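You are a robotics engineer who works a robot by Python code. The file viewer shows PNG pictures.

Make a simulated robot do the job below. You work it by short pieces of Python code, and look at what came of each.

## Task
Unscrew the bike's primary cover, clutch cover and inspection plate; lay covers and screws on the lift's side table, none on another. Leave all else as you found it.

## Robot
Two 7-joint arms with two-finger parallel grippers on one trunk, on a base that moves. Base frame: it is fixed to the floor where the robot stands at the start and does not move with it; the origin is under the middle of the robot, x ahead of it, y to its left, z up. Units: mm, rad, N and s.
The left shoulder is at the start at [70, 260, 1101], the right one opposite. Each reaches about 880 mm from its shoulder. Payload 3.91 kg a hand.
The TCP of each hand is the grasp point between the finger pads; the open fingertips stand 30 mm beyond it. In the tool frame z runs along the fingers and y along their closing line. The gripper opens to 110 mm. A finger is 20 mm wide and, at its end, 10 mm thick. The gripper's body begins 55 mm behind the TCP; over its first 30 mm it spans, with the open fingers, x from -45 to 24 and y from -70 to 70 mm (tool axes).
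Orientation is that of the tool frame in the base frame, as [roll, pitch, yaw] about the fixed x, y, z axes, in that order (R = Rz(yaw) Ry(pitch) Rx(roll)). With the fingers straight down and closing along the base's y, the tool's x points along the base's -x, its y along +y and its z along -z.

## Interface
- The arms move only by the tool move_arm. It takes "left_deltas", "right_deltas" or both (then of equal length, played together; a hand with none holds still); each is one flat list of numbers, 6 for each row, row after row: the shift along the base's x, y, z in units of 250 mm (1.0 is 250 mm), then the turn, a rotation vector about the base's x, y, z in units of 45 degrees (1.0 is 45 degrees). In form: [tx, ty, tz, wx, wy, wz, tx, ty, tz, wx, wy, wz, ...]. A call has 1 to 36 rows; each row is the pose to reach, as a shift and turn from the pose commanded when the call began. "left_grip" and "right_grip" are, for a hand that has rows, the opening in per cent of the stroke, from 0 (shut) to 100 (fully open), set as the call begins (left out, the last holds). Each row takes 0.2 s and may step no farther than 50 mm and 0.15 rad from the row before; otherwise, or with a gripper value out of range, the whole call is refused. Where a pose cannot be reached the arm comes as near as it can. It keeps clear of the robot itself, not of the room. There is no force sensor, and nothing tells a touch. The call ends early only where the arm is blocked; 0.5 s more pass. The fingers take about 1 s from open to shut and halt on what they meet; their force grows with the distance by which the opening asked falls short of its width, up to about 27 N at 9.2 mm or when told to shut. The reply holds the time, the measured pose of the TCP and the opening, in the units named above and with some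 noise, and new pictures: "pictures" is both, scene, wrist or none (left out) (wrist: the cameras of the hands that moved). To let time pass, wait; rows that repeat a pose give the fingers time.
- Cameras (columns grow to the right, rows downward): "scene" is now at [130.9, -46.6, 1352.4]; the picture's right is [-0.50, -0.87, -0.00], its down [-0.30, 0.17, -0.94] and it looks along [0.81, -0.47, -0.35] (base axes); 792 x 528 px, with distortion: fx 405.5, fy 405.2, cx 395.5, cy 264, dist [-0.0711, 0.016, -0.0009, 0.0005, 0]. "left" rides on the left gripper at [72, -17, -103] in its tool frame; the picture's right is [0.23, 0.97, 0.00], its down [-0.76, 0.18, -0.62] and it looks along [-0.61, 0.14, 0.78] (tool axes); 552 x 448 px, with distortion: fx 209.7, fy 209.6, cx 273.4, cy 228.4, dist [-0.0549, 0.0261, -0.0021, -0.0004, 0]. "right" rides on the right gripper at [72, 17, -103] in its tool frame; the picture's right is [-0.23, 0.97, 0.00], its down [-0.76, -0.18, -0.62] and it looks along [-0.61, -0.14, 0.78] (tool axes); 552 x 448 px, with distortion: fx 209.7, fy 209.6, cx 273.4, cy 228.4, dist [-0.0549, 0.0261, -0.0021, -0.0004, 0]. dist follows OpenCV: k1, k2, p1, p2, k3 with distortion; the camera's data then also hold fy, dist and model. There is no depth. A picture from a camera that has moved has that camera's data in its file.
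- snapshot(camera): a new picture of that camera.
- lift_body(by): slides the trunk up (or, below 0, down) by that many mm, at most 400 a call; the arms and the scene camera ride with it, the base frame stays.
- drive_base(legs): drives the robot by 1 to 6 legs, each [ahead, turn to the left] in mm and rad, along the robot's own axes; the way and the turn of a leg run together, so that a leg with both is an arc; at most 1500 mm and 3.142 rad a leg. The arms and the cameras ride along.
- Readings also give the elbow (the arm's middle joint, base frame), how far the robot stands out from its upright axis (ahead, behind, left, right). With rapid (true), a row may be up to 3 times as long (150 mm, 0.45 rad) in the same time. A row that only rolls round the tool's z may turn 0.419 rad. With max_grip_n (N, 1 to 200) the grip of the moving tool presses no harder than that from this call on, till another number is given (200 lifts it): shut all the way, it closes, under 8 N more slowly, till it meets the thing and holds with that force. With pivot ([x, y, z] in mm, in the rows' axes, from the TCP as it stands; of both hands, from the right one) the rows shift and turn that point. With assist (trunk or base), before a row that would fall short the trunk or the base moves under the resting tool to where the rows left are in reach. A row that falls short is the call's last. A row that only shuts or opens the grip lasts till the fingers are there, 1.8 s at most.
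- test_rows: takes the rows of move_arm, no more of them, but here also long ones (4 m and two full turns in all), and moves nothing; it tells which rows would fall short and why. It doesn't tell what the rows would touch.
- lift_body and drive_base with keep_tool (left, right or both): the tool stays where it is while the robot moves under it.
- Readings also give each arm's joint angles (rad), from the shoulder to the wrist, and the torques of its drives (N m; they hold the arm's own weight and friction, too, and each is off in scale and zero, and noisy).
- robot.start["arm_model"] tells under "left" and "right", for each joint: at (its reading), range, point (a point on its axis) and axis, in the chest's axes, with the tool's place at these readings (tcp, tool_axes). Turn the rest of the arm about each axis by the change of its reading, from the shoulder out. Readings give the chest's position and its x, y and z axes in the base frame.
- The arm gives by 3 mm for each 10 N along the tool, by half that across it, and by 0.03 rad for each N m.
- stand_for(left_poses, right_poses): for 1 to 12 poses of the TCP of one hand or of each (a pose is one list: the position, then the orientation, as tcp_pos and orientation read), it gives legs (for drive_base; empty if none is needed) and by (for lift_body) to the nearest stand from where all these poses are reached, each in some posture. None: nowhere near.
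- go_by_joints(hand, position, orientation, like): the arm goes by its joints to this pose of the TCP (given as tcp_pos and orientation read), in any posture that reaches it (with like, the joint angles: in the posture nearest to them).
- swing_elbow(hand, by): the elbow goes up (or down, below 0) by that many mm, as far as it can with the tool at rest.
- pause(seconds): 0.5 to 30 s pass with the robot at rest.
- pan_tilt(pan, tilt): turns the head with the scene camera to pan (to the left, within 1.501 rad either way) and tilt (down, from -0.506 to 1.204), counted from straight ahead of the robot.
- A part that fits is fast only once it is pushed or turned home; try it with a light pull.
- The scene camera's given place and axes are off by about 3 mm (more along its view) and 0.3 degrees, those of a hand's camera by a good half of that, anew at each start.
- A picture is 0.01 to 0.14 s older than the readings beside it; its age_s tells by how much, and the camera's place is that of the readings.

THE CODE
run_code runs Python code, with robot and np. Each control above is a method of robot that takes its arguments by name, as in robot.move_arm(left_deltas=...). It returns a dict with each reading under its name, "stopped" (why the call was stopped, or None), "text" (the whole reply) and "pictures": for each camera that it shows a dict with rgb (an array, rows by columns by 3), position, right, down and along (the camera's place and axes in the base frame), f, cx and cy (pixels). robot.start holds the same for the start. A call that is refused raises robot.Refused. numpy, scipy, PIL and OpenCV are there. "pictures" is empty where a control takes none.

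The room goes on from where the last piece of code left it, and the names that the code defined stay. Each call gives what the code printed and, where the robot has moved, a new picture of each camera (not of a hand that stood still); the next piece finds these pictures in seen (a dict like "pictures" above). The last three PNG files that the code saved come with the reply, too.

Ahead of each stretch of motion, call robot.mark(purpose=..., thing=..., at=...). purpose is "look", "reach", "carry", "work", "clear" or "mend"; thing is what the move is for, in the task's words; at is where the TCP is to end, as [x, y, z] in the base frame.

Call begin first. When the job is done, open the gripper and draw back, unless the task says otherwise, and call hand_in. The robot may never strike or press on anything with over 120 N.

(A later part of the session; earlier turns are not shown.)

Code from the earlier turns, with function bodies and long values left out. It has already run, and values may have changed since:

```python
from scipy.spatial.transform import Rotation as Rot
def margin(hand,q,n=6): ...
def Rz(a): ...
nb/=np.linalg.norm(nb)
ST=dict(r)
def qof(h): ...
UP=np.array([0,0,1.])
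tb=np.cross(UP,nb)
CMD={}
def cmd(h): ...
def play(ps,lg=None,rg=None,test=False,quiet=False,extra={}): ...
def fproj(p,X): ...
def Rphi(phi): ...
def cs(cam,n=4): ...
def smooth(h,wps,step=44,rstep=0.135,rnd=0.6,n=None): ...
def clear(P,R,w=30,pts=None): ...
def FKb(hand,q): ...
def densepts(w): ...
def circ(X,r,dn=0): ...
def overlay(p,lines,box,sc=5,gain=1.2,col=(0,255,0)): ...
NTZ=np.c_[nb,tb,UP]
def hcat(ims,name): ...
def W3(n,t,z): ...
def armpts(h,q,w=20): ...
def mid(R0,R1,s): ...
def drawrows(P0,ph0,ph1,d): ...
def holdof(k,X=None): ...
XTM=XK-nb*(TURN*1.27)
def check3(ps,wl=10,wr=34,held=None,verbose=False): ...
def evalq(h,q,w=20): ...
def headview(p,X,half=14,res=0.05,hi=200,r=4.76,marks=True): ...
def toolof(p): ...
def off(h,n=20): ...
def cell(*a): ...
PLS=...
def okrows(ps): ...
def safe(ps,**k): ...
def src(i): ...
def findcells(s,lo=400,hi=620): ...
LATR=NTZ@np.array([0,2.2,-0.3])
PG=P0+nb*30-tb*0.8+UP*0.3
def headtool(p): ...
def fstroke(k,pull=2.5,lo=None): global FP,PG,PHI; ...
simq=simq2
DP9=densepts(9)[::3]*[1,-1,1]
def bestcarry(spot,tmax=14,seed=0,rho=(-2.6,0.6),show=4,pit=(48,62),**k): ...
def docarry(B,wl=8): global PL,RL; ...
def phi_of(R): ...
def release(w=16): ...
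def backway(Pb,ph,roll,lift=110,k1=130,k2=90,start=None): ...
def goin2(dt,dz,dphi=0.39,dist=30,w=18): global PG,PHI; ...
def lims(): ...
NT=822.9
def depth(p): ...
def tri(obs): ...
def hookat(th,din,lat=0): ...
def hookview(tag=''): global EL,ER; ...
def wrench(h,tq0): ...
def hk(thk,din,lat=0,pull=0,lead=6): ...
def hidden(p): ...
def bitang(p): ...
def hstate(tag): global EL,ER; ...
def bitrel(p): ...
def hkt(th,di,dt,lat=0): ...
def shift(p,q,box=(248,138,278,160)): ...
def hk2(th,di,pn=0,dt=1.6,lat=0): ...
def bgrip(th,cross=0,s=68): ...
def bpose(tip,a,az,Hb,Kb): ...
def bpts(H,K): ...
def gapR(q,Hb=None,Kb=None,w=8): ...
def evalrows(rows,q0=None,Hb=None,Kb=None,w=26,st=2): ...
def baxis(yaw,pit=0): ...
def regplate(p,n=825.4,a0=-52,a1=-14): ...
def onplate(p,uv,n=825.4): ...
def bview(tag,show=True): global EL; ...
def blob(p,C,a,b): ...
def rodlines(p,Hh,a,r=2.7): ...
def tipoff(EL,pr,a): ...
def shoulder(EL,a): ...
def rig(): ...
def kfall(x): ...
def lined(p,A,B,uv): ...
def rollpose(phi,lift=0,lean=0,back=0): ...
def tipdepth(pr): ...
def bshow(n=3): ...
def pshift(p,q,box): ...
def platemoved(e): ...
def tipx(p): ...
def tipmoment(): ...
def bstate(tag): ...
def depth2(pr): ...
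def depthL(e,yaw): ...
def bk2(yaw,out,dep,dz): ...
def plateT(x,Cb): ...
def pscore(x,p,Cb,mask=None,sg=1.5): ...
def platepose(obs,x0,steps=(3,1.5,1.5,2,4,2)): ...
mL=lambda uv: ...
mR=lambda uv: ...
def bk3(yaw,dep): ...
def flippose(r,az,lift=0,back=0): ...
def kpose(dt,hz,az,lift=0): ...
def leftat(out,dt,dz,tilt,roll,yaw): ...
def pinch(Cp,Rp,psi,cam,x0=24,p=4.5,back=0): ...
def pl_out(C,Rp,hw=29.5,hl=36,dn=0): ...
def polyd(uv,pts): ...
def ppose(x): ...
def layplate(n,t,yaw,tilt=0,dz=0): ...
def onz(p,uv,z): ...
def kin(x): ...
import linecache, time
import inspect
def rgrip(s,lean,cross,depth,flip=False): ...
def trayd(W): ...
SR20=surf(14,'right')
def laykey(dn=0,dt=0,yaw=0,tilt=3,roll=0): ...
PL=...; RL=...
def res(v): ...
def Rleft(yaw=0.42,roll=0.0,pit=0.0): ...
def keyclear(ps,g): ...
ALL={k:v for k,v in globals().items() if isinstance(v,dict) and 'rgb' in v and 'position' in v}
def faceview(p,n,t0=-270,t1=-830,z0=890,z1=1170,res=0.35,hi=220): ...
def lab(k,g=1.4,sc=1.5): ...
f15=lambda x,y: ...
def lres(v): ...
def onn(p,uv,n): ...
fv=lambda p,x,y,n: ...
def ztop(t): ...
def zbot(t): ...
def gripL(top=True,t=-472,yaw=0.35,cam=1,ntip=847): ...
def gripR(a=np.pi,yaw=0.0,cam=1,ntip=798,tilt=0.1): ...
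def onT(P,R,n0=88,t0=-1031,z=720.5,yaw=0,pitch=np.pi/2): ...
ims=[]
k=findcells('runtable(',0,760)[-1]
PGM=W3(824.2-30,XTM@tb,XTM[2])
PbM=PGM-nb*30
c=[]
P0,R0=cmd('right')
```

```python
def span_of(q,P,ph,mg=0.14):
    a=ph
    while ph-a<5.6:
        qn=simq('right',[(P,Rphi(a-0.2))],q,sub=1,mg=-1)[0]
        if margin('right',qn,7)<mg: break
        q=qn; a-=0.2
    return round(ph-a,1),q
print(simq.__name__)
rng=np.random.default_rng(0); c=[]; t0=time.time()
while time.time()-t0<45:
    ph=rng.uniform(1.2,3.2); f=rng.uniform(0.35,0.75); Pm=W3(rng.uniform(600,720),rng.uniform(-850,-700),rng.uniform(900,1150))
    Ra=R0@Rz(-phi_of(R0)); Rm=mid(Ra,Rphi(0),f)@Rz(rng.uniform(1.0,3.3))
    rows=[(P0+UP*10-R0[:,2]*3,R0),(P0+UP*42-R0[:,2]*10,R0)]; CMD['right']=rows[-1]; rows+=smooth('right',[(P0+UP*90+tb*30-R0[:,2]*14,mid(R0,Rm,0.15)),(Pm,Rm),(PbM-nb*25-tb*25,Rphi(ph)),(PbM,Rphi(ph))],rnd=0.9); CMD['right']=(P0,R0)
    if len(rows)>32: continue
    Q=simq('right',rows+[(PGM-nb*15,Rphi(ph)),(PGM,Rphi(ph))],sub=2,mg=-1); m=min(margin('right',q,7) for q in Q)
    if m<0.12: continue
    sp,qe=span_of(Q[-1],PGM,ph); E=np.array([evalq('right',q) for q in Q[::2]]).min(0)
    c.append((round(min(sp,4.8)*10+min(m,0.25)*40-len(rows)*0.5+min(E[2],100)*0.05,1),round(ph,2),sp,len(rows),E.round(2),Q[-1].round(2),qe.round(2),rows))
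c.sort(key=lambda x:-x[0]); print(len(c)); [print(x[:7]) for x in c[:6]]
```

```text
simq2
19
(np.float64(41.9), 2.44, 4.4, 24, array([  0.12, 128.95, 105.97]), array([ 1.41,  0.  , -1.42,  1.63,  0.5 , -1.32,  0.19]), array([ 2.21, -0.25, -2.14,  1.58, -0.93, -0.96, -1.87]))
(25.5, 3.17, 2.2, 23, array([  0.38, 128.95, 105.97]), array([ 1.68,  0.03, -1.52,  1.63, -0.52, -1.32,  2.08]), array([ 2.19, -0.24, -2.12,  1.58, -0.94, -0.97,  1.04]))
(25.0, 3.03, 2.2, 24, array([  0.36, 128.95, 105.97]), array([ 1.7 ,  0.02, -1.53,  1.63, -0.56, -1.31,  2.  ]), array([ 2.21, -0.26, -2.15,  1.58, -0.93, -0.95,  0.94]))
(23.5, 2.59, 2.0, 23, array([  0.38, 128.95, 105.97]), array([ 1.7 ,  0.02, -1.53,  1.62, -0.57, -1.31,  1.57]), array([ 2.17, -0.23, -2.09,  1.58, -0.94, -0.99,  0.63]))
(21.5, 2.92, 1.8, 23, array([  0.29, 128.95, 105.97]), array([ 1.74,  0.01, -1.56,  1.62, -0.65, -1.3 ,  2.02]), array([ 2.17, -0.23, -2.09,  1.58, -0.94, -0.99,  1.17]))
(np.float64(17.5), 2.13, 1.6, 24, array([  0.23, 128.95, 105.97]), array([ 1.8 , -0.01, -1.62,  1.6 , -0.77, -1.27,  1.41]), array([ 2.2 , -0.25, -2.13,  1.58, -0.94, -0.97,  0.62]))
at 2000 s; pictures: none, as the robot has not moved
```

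```python
def mkpath(a):
    ph,f,ro,n_,t_,z_=a; Pm=W3(n_,t_,z_); Ra=R0@Rz(-phi_of(R0)); Rm=mid(Ra,Rphi(0),f)@Rz(ro)
    rows=[(P0+UP*10-R0[:,2]*3,R0),(P0+UP*42-R0[:,2]*10,R0)]; CMD['right']=rows[-1]; rows+=smooth('right',[(P0+UP*90+tb*30-R0[:,2]*14,mid(R0,Rm,0.15)),(Pm,Rm),(PbM-nb*25-tb*25,Rphi(ph)),(PbM,Rphi(ph))],rnd=0.9); CMD['right']=(P0,R0); return rows
lo=np.array([1.8,0.3,0.8,600,-900,880]); hi=np.array([3.2,0.9,3.3,730,-650,1150]); c2=[]; t0=time.time(); rng=np.random.default_rng(3)
while time.time()-t0<70:
    a=rng.uniform(lo,hi) if (time.time()-t0<30 or not c2) else np.clip(max(c2,key=lambda x:x[0])[1]+rng.normal(0,0.07,6)*(hi-lo),lo,hi)
    rows=mkpath(a); ph=a[0]
    if len(rows)>32: continue
    Q=simq('right',rows+[(PGM-nb*15,Rphi(ph)),(PGM,Rphi(ph))],sub=2,mg=-1); m=min(margin('right',q,7) for q in Q)
    if m<0.1: continue
    sp,qe=span_of(Q[-1],PGM,ph); E=np.array([evalq('right',q) for q in Q[::2]]).min(0); ev=min(clear(P,R,pts=DP9)[0] for P,R in rows[4:-1:2])
    c2.append((round(min(sp,5.0)*10+min(m,0.25)*60-len(rows)*0.5+min(E[2],100)*0.05+min(ev,25)*0.4,1),a.round(2),sp,len(rows),E.round(2),round(ev),Q[-1].round(2),qe.round(2),rows))
c2.sort(key=lambda x:-x[0]); print(len(c2)); [print(x[:8]) for x in c2[:3]]
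B=c2[0]; rows=B[8]; m=check3({'right':rows},wl=20,wr=17); print(np.array([FKb('right',q)[2][3][2] for q in check3.Q['right']]).round(),min(trayd(SR20@R.T+P).min() for P,R in rows[1:12]),okrows({'right':rows}))
```

```text
330
(np.float64(68.5), array([   2.94,    0.85,    2.73,  645.79, -883.37,  896.21]), np.float64(5.0), 23, array([  0.3 , 128.95, 105.97]), 36, array([ 1.31, -0.06, -1.33,  1.61,  0.75, -1.27,  0.34]), array([ 2.21, -0.25, -2.14,  1.58, -0.93, -0.96, -1.96]))
(np.float64(68.5), array([   2.83,    0.87,    2.76,  639.38, -899.75,  904.56]), np.float64(5.0), 23, array([  0.29, 128.95, 105.97]), 38, array([ 1.3 , -0.06, -1.33,  1.6 ,  0.76, -1.27,  0.21]), array([ 2.2 , -0.25, -2.13,  1.58, -0.94, -0.97, -2.08]))
(np.float64(68.5), array([   3.07,    0.89,    2.79,  659.57, -862.48,  902.64]), np.float64(5.0), 23, array([  0.29, 128.95, 105.97]), 32, array([ 1.28, -0.08, -1.3 ,  1.6 ,  0.8 , -1.26,  0.38]), array([ 2.17, -0.23, -2.09,  1.58, -0.94, -0.99, -1.89]))
rows 23 {'arms': 64.0, 'envL': 29.0, 'envR': -8.0, 'forearms': 80.0, 'furn': 106.0, 'mgL': 0.25, 'mgR': 0.3} qL [ 1.28  1.02 -1.62  2.26  0.16 -0.74 -0.24] qR [ 1.43 -0.01 -1.52  1.72  0.88 -1.41  0.41]
[1016. 1046. 1063. 1066. 1063. 1056. 1050. 1043. 1034. 1022. 1011. 1005. 1003. 1000.  997.  994.  997. 1023. 1044. 1048. 1046. 1030. 1002.] 33.73064206872953 True
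at 2000 s; pictures: scene
```

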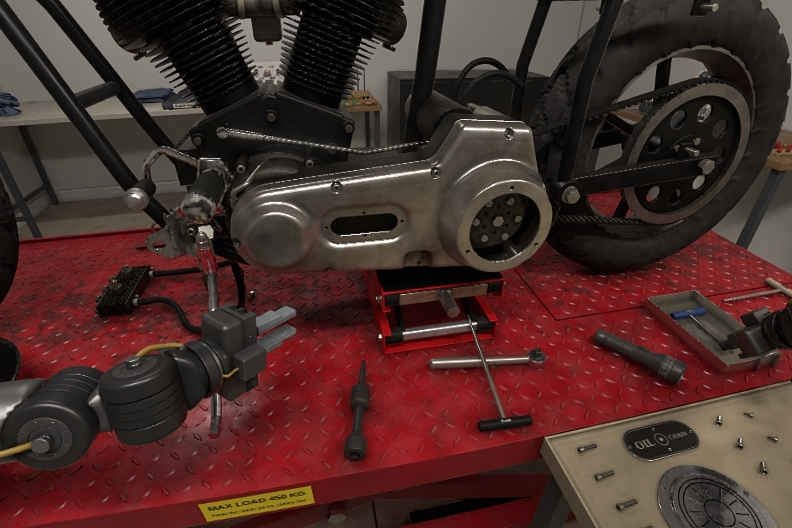

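```python
Q=check3.Q['right']; print(Q[-9:,4:].round(2).T)
if Q[:,5].min()>-1.5:
    NAME='primary cover screw (top middle)'; robot.mark(purpose='reach',thing=NAME,at=[float(v) for v in PGM])
    ok=safe({'right':rows},rg=19); PHI=B[1][0]; PHI=phi_of(cmd('right')[1]); print(ok,PHI,qof('right').round(2),ST['right_elbow'])
    p,d=off('right',16); pL=cs('left',10); Pt,Rt=toolof(p); ax=Pt+nb*(821.5-Pt@nb); cL=fproj(pL,XTM[None])[0].astype(int)
    hcat([headview(p,ax),overlay(p,[circ(XTM,4.76,nb)],(225,130,325,230),6,gain=1.3),overlay(pL,[circ(XTM,4.76,nb)],(cL[0]-35,cL[1]-35,cL[0]+35,cL[1]+35),8,gain=1.3)],'a.png')
```

```text
[[ 0.53  0.61  0.77  0.99  1.04  1.03  1.01  0.97  0.88]
 [-1.11 -1.2  -1.29 -1.36 -1.42 -1.47 -1.49 -1.48 -1.41]
 [ 0.79  0.71  0.58  0.49  0.51  0.52  0.5   0.46  0.41]]
True 2.9406754172847154 [ 1.4  -0.03 -1.5   1.71  0.98 -1.39  0.29] [574.1, -664.6, 994.8]
right avg TCP [ 764.1 -456.7 1074.7] - cmd [-0.15 -3.02 -2.86]
at 2005 s; pictures: scene, right, a.png
```

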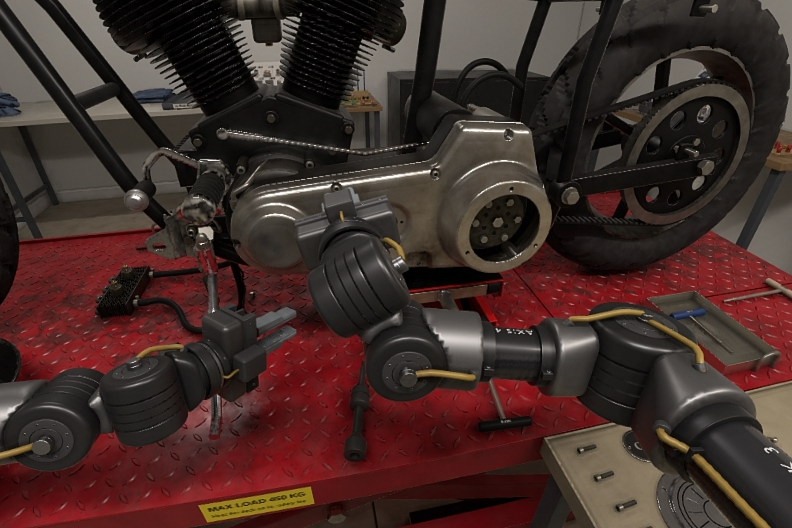

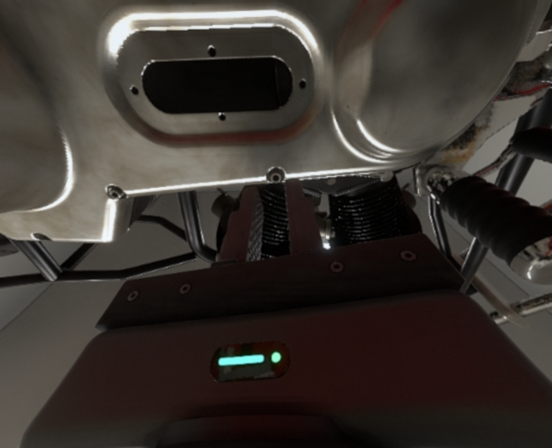

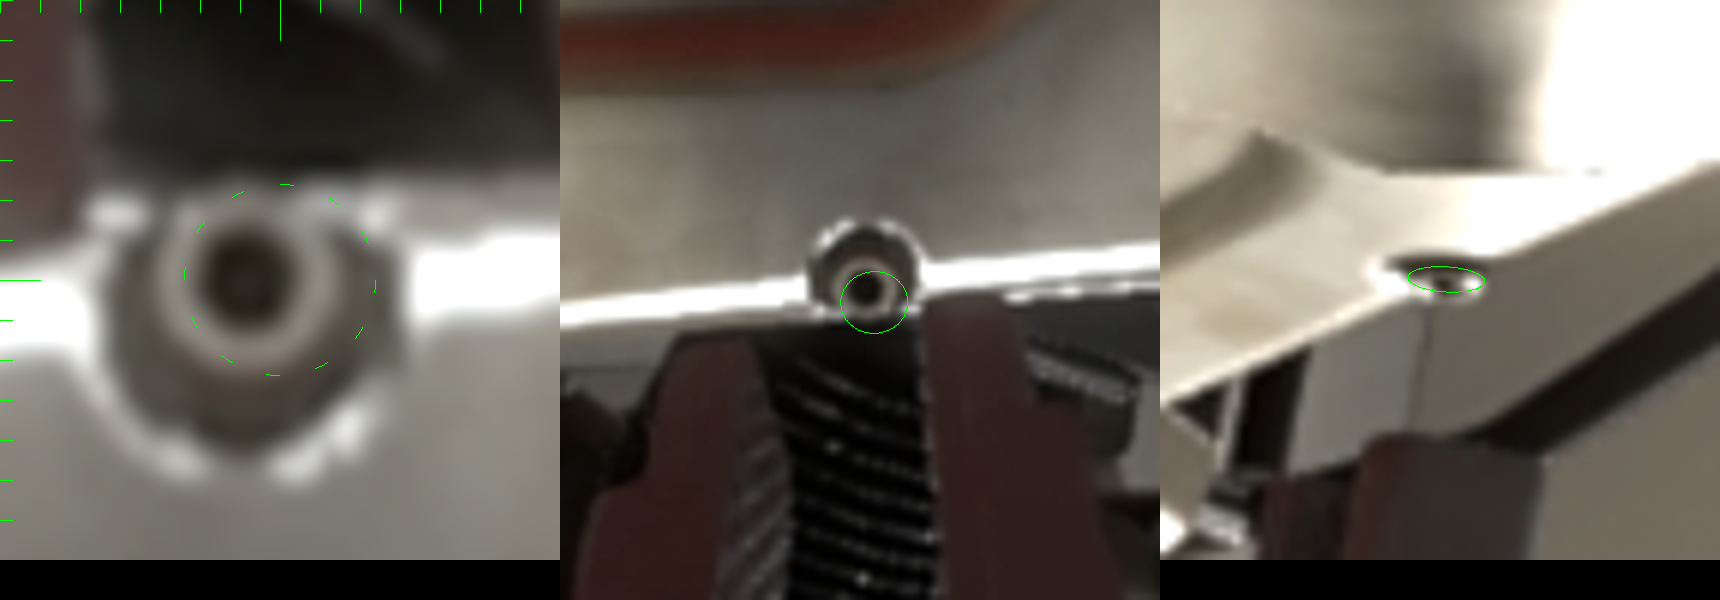

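```python
print({k:(v@NTZ).round(1).tolist() for k,v in PLS.items()})
p,d=off('right',20); Pt,Rt=toolof(p); print('rot err',(Rot.from_matrix(Rt@cmd('right')[1].T).as_rotvec()@NTZ).round(4))
hcat([headview(p,W3(831,PLS[k]@tb,PLS[k][2]),half=8,res=0.04,hi=160,r=2.0) for k in PLS],'a.png')
hcat([headview(p,W3(821.5,-453.7,1077.6),half=12,res=0.04),headview(p,W3(821.5,-600,1089.4),half=12,res=0.04)],'b.png')
```

```text
{'plL': [822.0, -434.8, 1012.2], 'plR': [822.0, -552.3, 1012.2], 'plT': [822.0, -493.7, 1031.1], 'plB': [822.0, -493.8, 993.6]}
right avg TCP [ 764.1 -456.7 1074.7] - cmd [-0.15 -3.02 -2.86]
rot err [-0.001 -0.001  0.004]
at 2005 s; pictures: a.png, b.png
```

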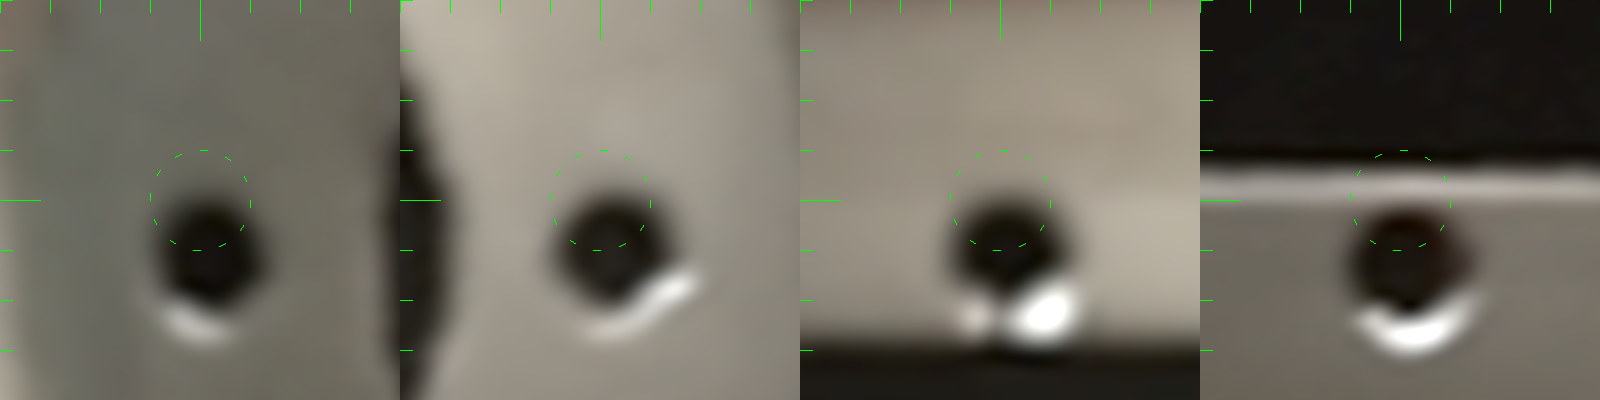

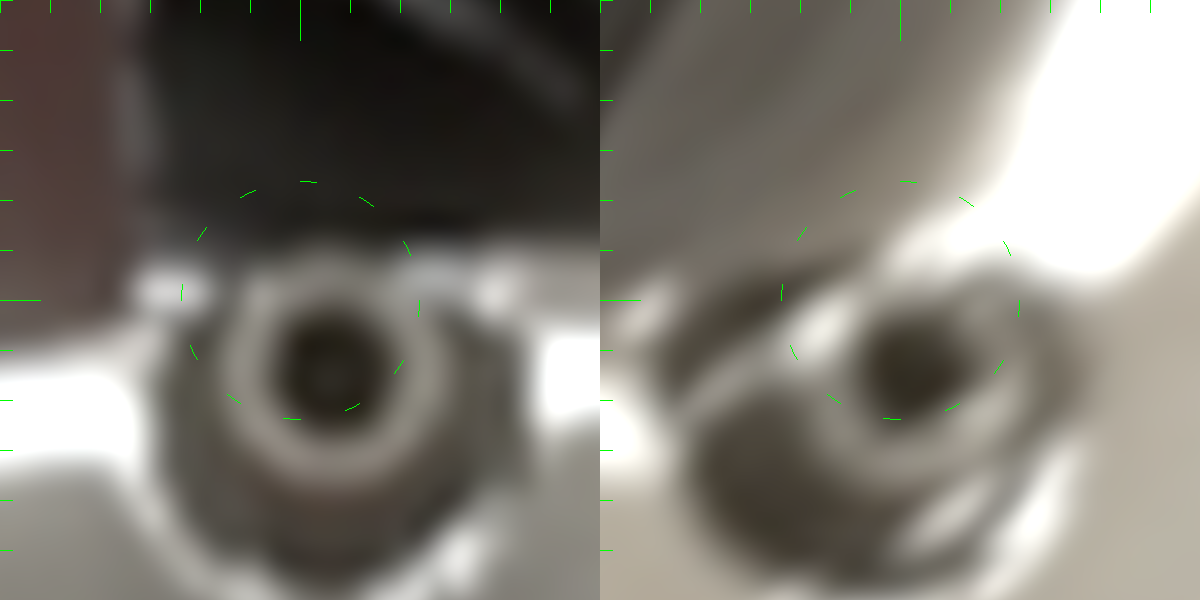

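```python
p=goin2(1.85,0.5,dphi=0.15,dist=30.2,w=17); Pt,Rt=toolof(p); print((Pt@NTZ).round(1),span_of(qof('right'),cmd('right')[0],PHI),lims()); pL=cs('left',10)
hcat([overlay(p,[],(235,155,315,235),8,gain=1.8),overlay(pL,[circ(XTM,4.76,nb)],(cL[0]-25,cL[1]-25,cL[0]+25,cL[1]+25),12,gain=1.0)],'a.png')
```

```text
head in tool (array([ 0.58, -0.51]), 55) err [ 0.1 -0.6 -0.2] [ 1.25 -0.09 -1.28  1.59  0.83 -1.24  0.35]
[ 794.5 -452.4 1077.9] (np.float64(5.2), array([ 2.194, -0.251, -2.126,  1.573, -0.939, -0.969, -2.026])) (np.float64(-2.91), np.float64(3.09))
at 2006 s; pictures: scene, right, a.png
```

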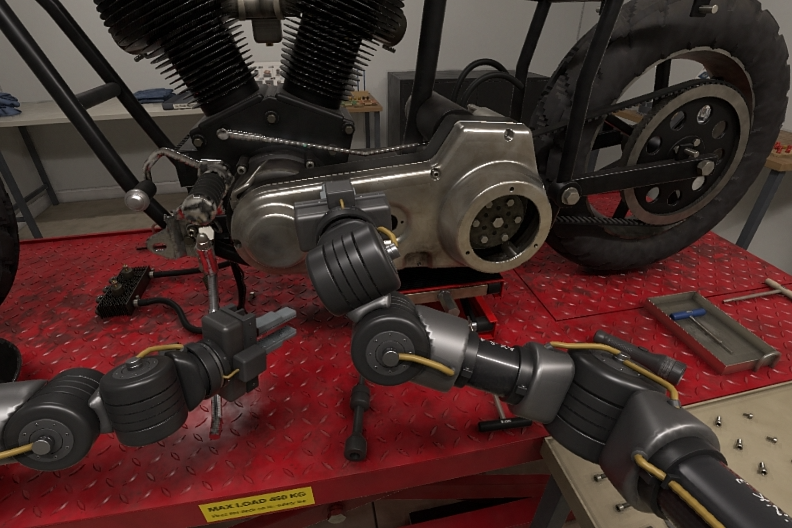

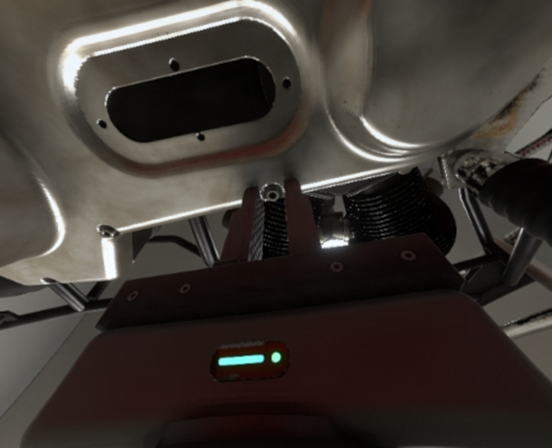

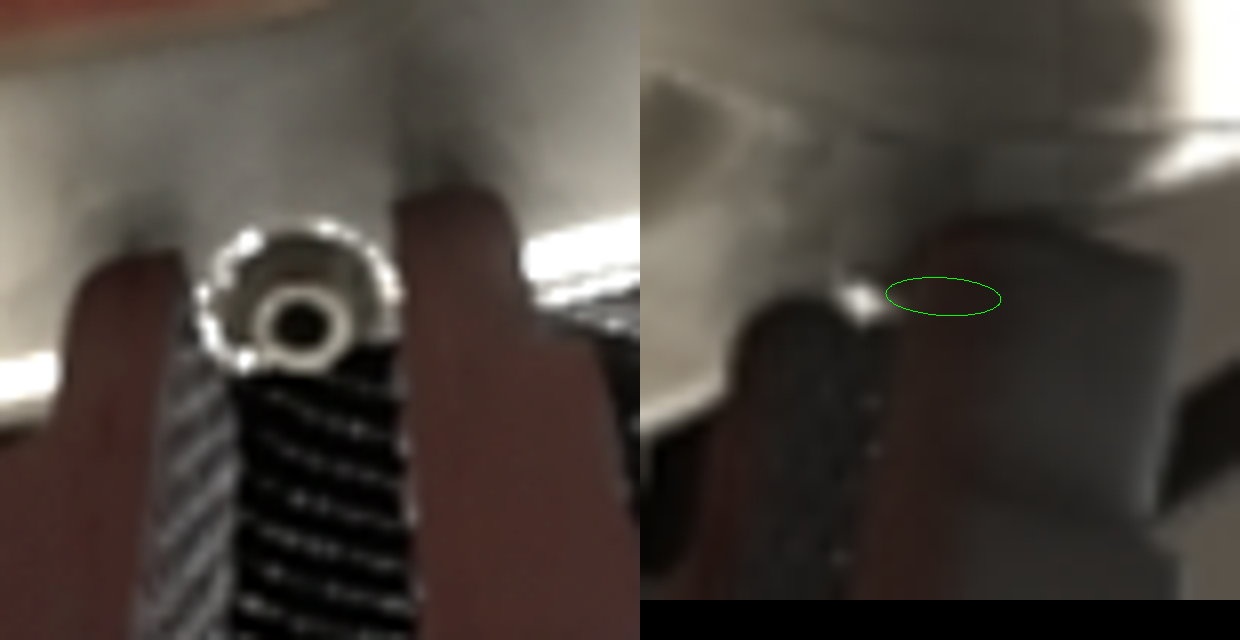

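```python
def pstroke(lo,pull=3.0,force=27):
    global PHI,PG,FP
    PG=cmd('right')[0]; d=(PHI-lo)/6.283*1.27; rows=drawrows(PG,PHI,lo,d)+([(PG-nb*(d+pull*s),Rphi(lo)) for s in(0.5,1)] if pull else [])
    if not okrows({'right':rows}): return None
    robot.mark(purpose='work',thing='unscrew '+NAME,at=[float(v) for v in rows[-1][0]])
    play({'right':[(PG,Rphi(PHI))]},rg=0,extra={'max_grip_n':force},quiet=True); w=ST['right_gripper_width']; pa=cs('right',10); ea=(toolof(pa)[0]-PG)@NTZ
    if not 7<w<10.8: print('width',w); FP=[pa,pa]; return None
    if not safe({'right':rows}): return None
    PT_[NAME]+=(PHI-lo)/6.283; PHI=lo; PG=PG-nb*d; pb=cs('right',14); eb=(toolof(pb)[0]-cmd('right')[0])@NTZ; FP=[pa,pb]
    print('turns',round(PT_[NAME],2),'w',w,ST['right_gripper_width'],'err',ea.round(1),eb.round(1),'head',headtool(pa),headtool(pb),'elbow z',ST['right_elbow'][2],'q',qof('right').round(2)); return eb[0]
PT_={NAME:7.2}; P1,R1=cmd('right'); P1=P1+nb*0.8+R1@np.array([0.3,-0.4,0]); safe({'right':[(P1,R1)]}); p,d=off('right',14); print(headtool(p))
rows=drawrows(P1,PHI,PHI-4.9,1); Q=simq('right',rows); print(min(min((np.linalg.norm(armpts('right',q,10)[0][:,None]-armpts('left',qof('left'),20)[0][None],axis=2)-armpts('right',q,10)[1][:,None]-armpts('left',qof('left'),20)[1][None]).min() for q in Q),999),min(clear(P,R,pts=densepts(10)*[1,-1,1])[0] for P,R in [(P-nb*8,R) for P,R in rows]))
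lag=pstroke(PHI-4.9); hcat([overlay(q,[],(235,155,315,235),8,gain=1.8) for q in [p]+FP],'a.png')
```

```text
right avg TCP [ 794.5 -452.5 1077.9] - cmd [-0.7  -0.19  0.08]
(array([ 0.58, -0.51]), 55)
50.93007391949544 1.9
turns 7.98 w 8.4 8.2 err [-0.7 -0.9  0.3] [ 0.3 -1.2 -0.3] head (array([ 1.1 , -0.48]), 41) (array([-12.53,   1.59]), 59) elbow z 1240.6 q [ 2.13 -0.2  -2.04  1.58 -0.96 -1.03 -1.82]
at 2011 s; pictures: scene, right, a.png
```

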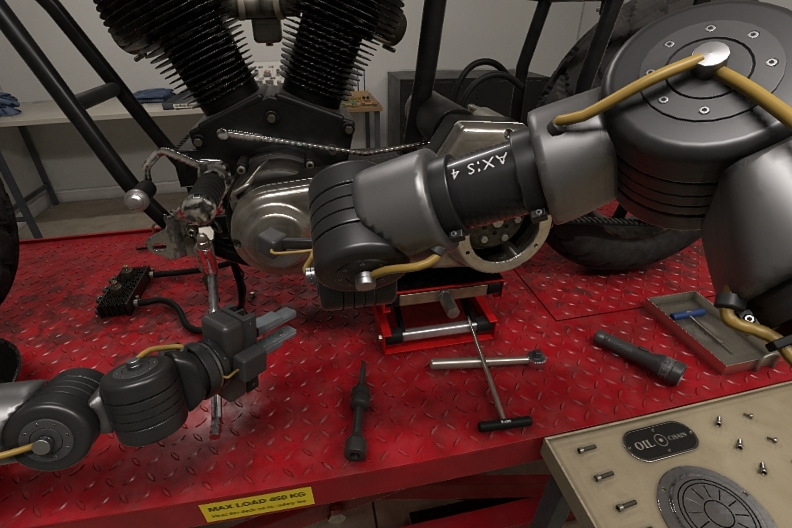

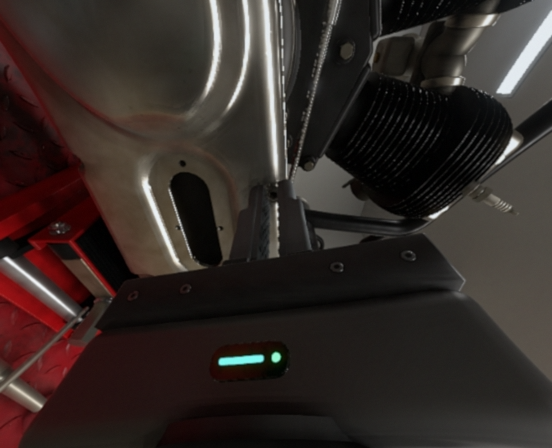

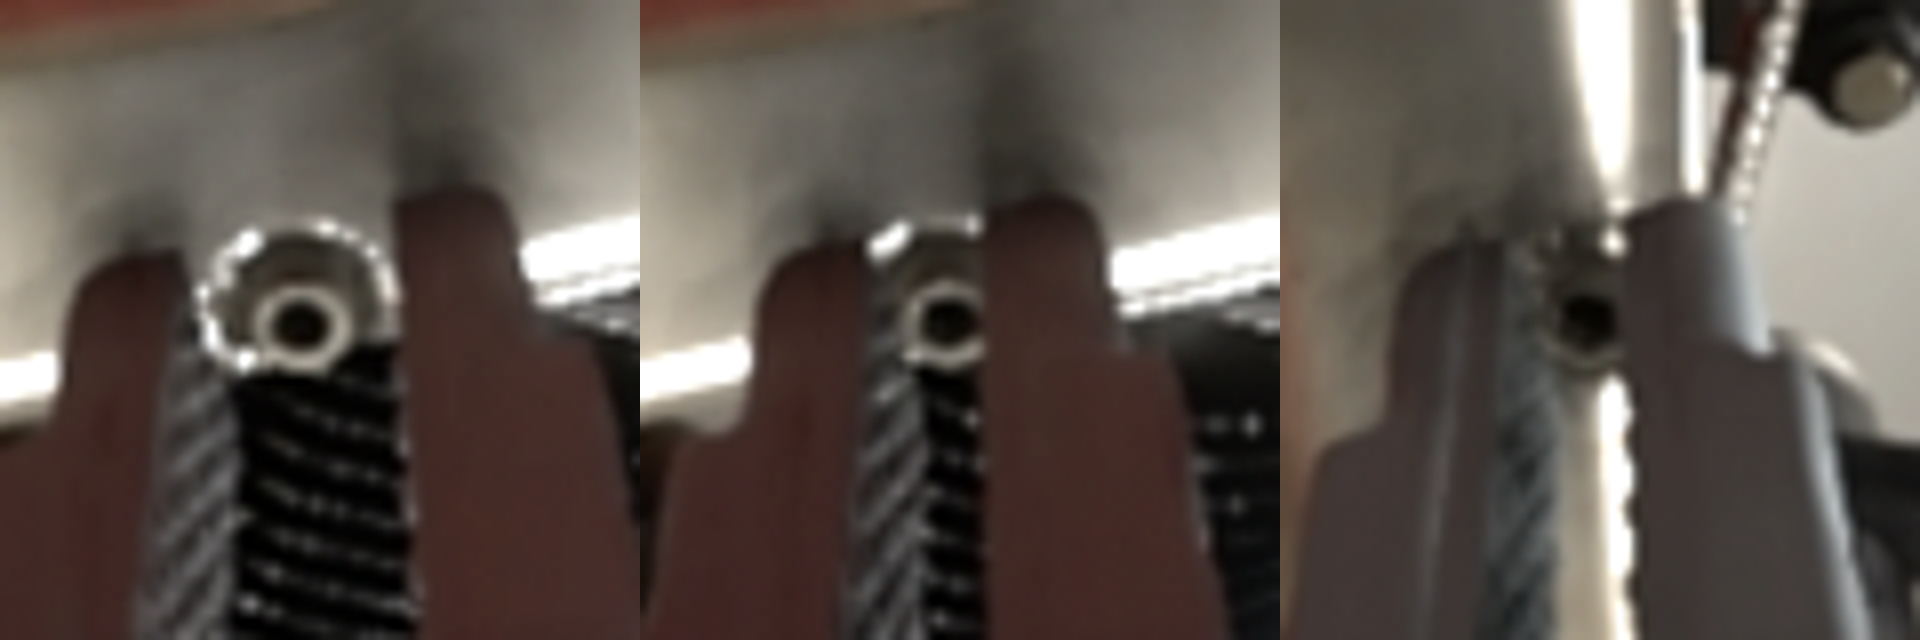

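```python
P1,R1=cmd('right'); robot.mark(purpose='carry',thing=NAME+' out of its bore',at=[float(v) for v in P1-nb*34])
ok=safe({'right':[(P1-nb*d,R1) for d in(2.5,6,10.5,16,22,28,34)]}); p,d=off('right',12); pL=cs('left',12); print(ST['right_gripper_width'])
Pt,Rt=toolof(p); cL2=fproj(pL,(Pt+Rt[:,2]*42)[None])[0].astype(int)
hcat([overlay(p,[[Pt+Rt[:,2]*27,Pt+Rt[:,2]*59]],(235,135,315,215),8,gain=1.8),overlay(pL,[[Pt+Rt[:,2]*27+UP*12,Pt+Rt[:,2]*59+UP*12]],(cL2[0]-35,cL2[1]-35,cL2[0]+35,cL2[1]+35),9,gain=1.0)],'a.png')
B=bestcarry((510,-1160),tmax=30,rho=(-0.9,0.3),pit=(34,42),prot=29,rs=3.2,back=10,out=45,gap=1.0)
```

```text
right avg TCP [ 757.4 -451.4 1077. ] - cmd [ 0.19  0.86 -0.79]
8.2
309
(np.float64(72.7), 27, array([  0.13, 100.89,  94.89]), 53, 738, array([  0.35,  42.  ,  -0.55,   0.24, 103.69,  35.6 ]), array([ 1.52,  1.41, -1.98,  1.21, -0.35,  0.59, -2.48]))
(np.float64(72.6), 27, array([  0.13, 100.59,  94.59]), 53, 744, array([ 0.31, 41.9 , -0.53,  0.24, 95.9 , 30.07]), array([ 1.55,  1.42, -2.02,  1.24, -0.32,  0.54, -2.42]))
(np.float64(72.6), 27, array([  0.13, 100.89,  94.89]), 55, 749, array([ 0.19, 42.  , -0.63,  0.25, 98.95, 38.45]), array([ 1.6 ,  1.45, -2.08,  1.35, -0.29,  0.38, -2.42]))
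(np.float64(72.6), 27, array([  0.13, 100.9 ,  94.9 ]), 52, 744, array([ 0.43, 42.  , -0.46,  0.2 , 95.62, 21.38]), array([ 1.5 ,  1.37, -1.97,  1.13, -0.39,  0.69, -2.47]))
at 2013 s; pictures: scene, right, a.png
```

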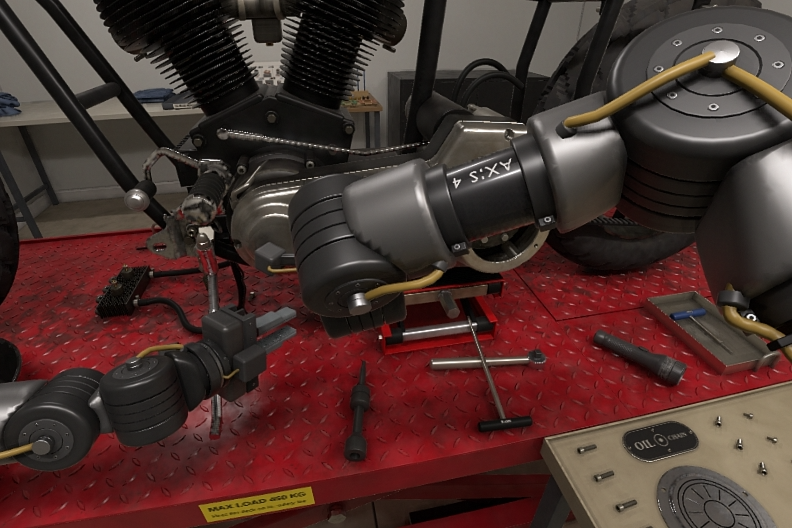

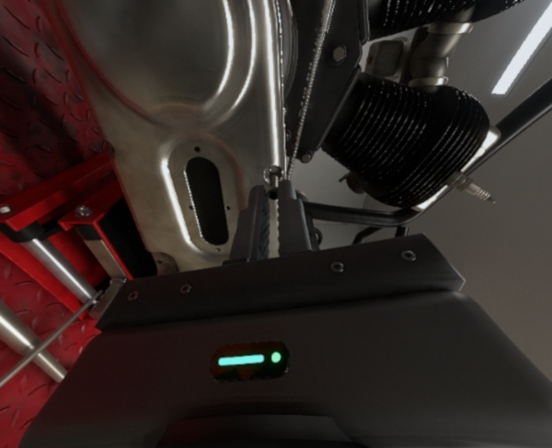

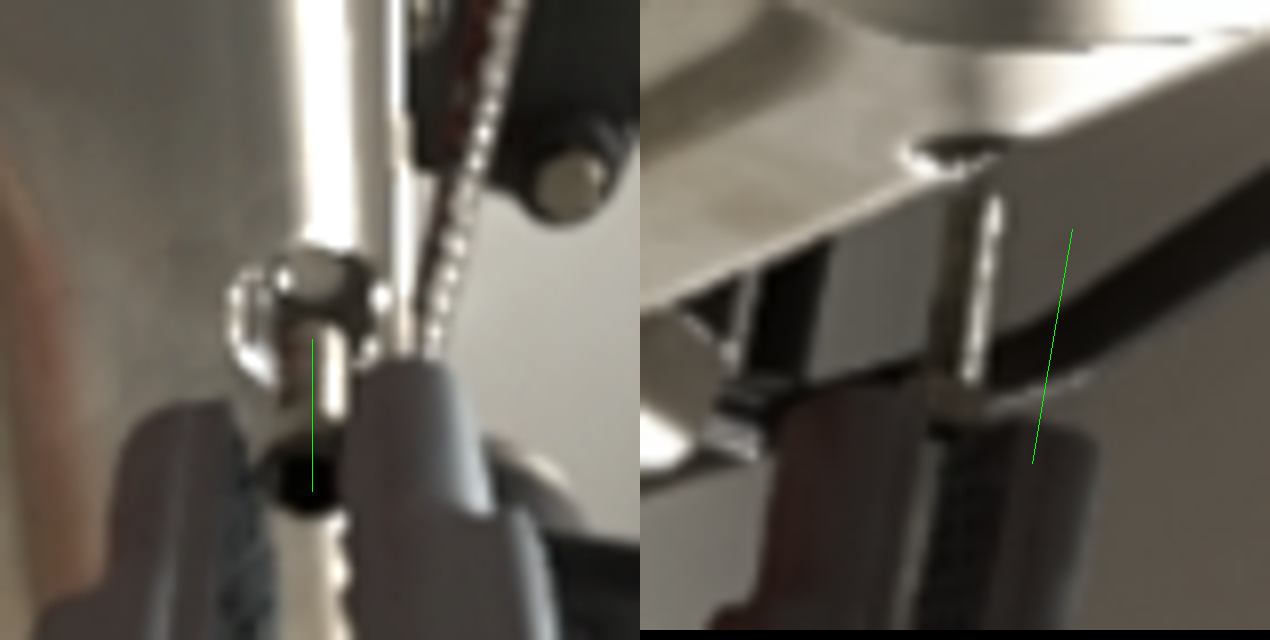

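```python
B=bestcarry((510,-1165),tmax=30,rho=(-1.3,0.3),pit=(34,44),prot=30.5,rs=3.2,back=10,out=45,gap=0.3,seed=2)
Q=simq('right',B[7]); print(np.array([FKb('right',q)[2][3][2] for q in Q]).round(),Q.min(0).round(2),Q.max(0).round(2))
ok=docarry(B,wl=20)
```

```text
309
(np.float64(73.4), 27, array([  0.12, 107.54, 101.54]), 48, 733, array([  0.31,  44.  ,   0.22,   0.02, 120.  ,  40.06]), array([ 1.61,  1.4 , -2.07,  1.22, -0.38,  0.54, -1.68]))
(np.float64(73.4), 27, array([  0.12, 107.54, 101.54]), 50, 732, array([  0.27,  44.  ,   0.17,   0.02, 120.  ,  46.34]), array([ 1.62,  1.41, -2.07,  1.25, -0.37,  0.5 , -1.7 ]))
(np.float64(73.4), 27, array([  0.12, 107.54, 101.54]), 49, 734, array([  0.34,  44.  ,   0.07,   0.02, 117.45,  42.65]), array([ 1.57,  1.39, -2.01,  1.19, -0.41,  0.58, -1.87]))
(np.float64(73.2), 27, array([  0.11, 107.54, 101.54]), 47, 733, array([  0.36,  44.  ,   0.17,   0.  , 120.  ,  36.15]), array([ 1.56,  1.38, -2.01,  1.17, -0.41,  0.6 , -1.8 ]))
[1236. 1236. 1249. 1263. 1271. 1273. 1277. 1272. 1259. 1236. 1204. 1169. 1139. 1114. 1096. 1082. 1072. 1065. 1061. 1059. 1059. 1060. 1057. 1049.
 1046. 1044. 1044.] [ 1.6  -0.2  -2.06  1.22 -1.36 -1.09 -1.79] [ 2.23  1.54 -1.87  2.35 -0.38  0.54 -1.19]
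rows 27 {'arms': 55.0, 'envL': 28.0, 'envR': 8.0, 'forearms': 79.0, 'furn': 102.0, 'mgL': 0.25, 'mgR': 0.1} qL [ 1.29  1.02 -1.65  2.26  0.18 -0.74 -0.25] qR [ 1.6   1.4  -2.06  1.22 -0.38  0.54 -1.68]
right avg TCP [  489.7 -1170.6   766.4] - cmd [ 0.76 -1.11  0.73]
8.2 [235.3, -1027.4, 1041.7] [ 1.63  1.4  -2.1   1.22 -0.36  0.54 -1.67] (array([-0.83,  0.09]), 34)
at 2018 s; pictures: scene, right, a.png
```

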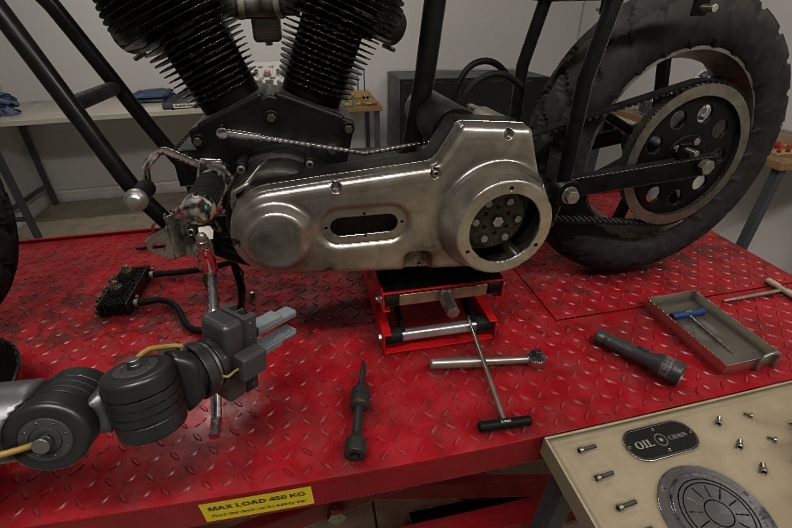

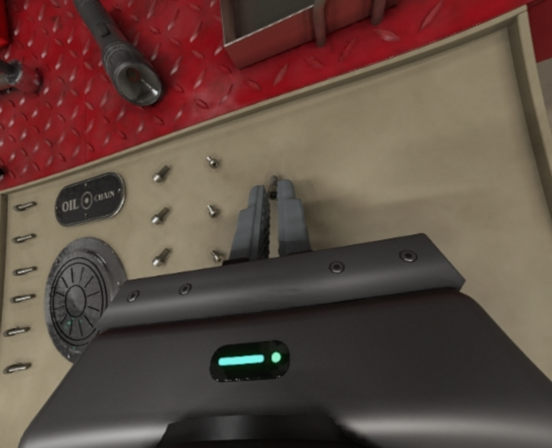

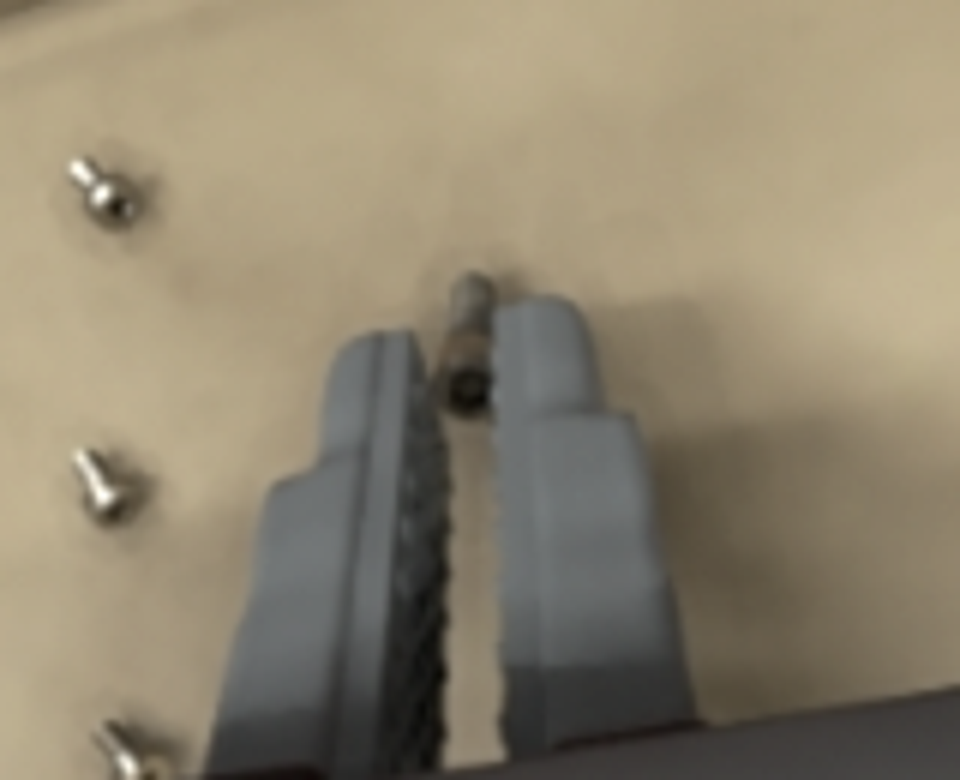

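```python
PL=PL-UP*3.5; safe({'right':[(PL,RL)]}); p0=release(w=18); overlay(p0,[],(195,130,355,260),6,gain=1.3).save('a.png')
# model of the cover in its seated place (n,t,z)
def covpts():
    out=[(-292,1005),(-298,1035),(-318,1064),(-350,1079),(-450,1087.8),(-596,1100),(-640,1153),(-750,1147),(-775,1080),(-797,1030),(-799,990),(-780,945),(-745,917),(-700,908),(-588,917),(-481,925),(-374,933),(-335,942),(-308,964)]
    o=np.array(out,float); L=np.r_[0,np.cumsum(np.linalg.norm(np.diff(np.r_[o,o[:1]],axis=0),axis=1))]; s=np.arange(0,L[-1],14); o=np.c_[np.interp(s,L,np.r_[o[:,0],o[0,0]]),np.interp(s,L,np.r_[o[:,1],o[0,1]])]
    p=[W3(n,*x) for n in(853,828) for x in o]+[W3(776.5,-702.7+77*np.cos(a),1008+77*np.sin(a)) for a in np.arange(24)*np.pi/12]+[W3(805,-365+42*np.cos(a),1005+42*np.sin(a)) for a in np.arange(12)*np.pi/6]
    return np.array(p)
COV=covpts(); pS=cs('scene',10); nO=(len(COV)-36)//2
overlay(pS,[list(COV[:nO])+[COV[0]],list(COV[nO:2*nO])+[COV[nO]],list(COV[2*nO:2*nO+24])],(215,100,575,295),4,gain=1.3).save('b.png')
```

```text
at 2020 s; pictures: scene, right, a.png, b.png
```

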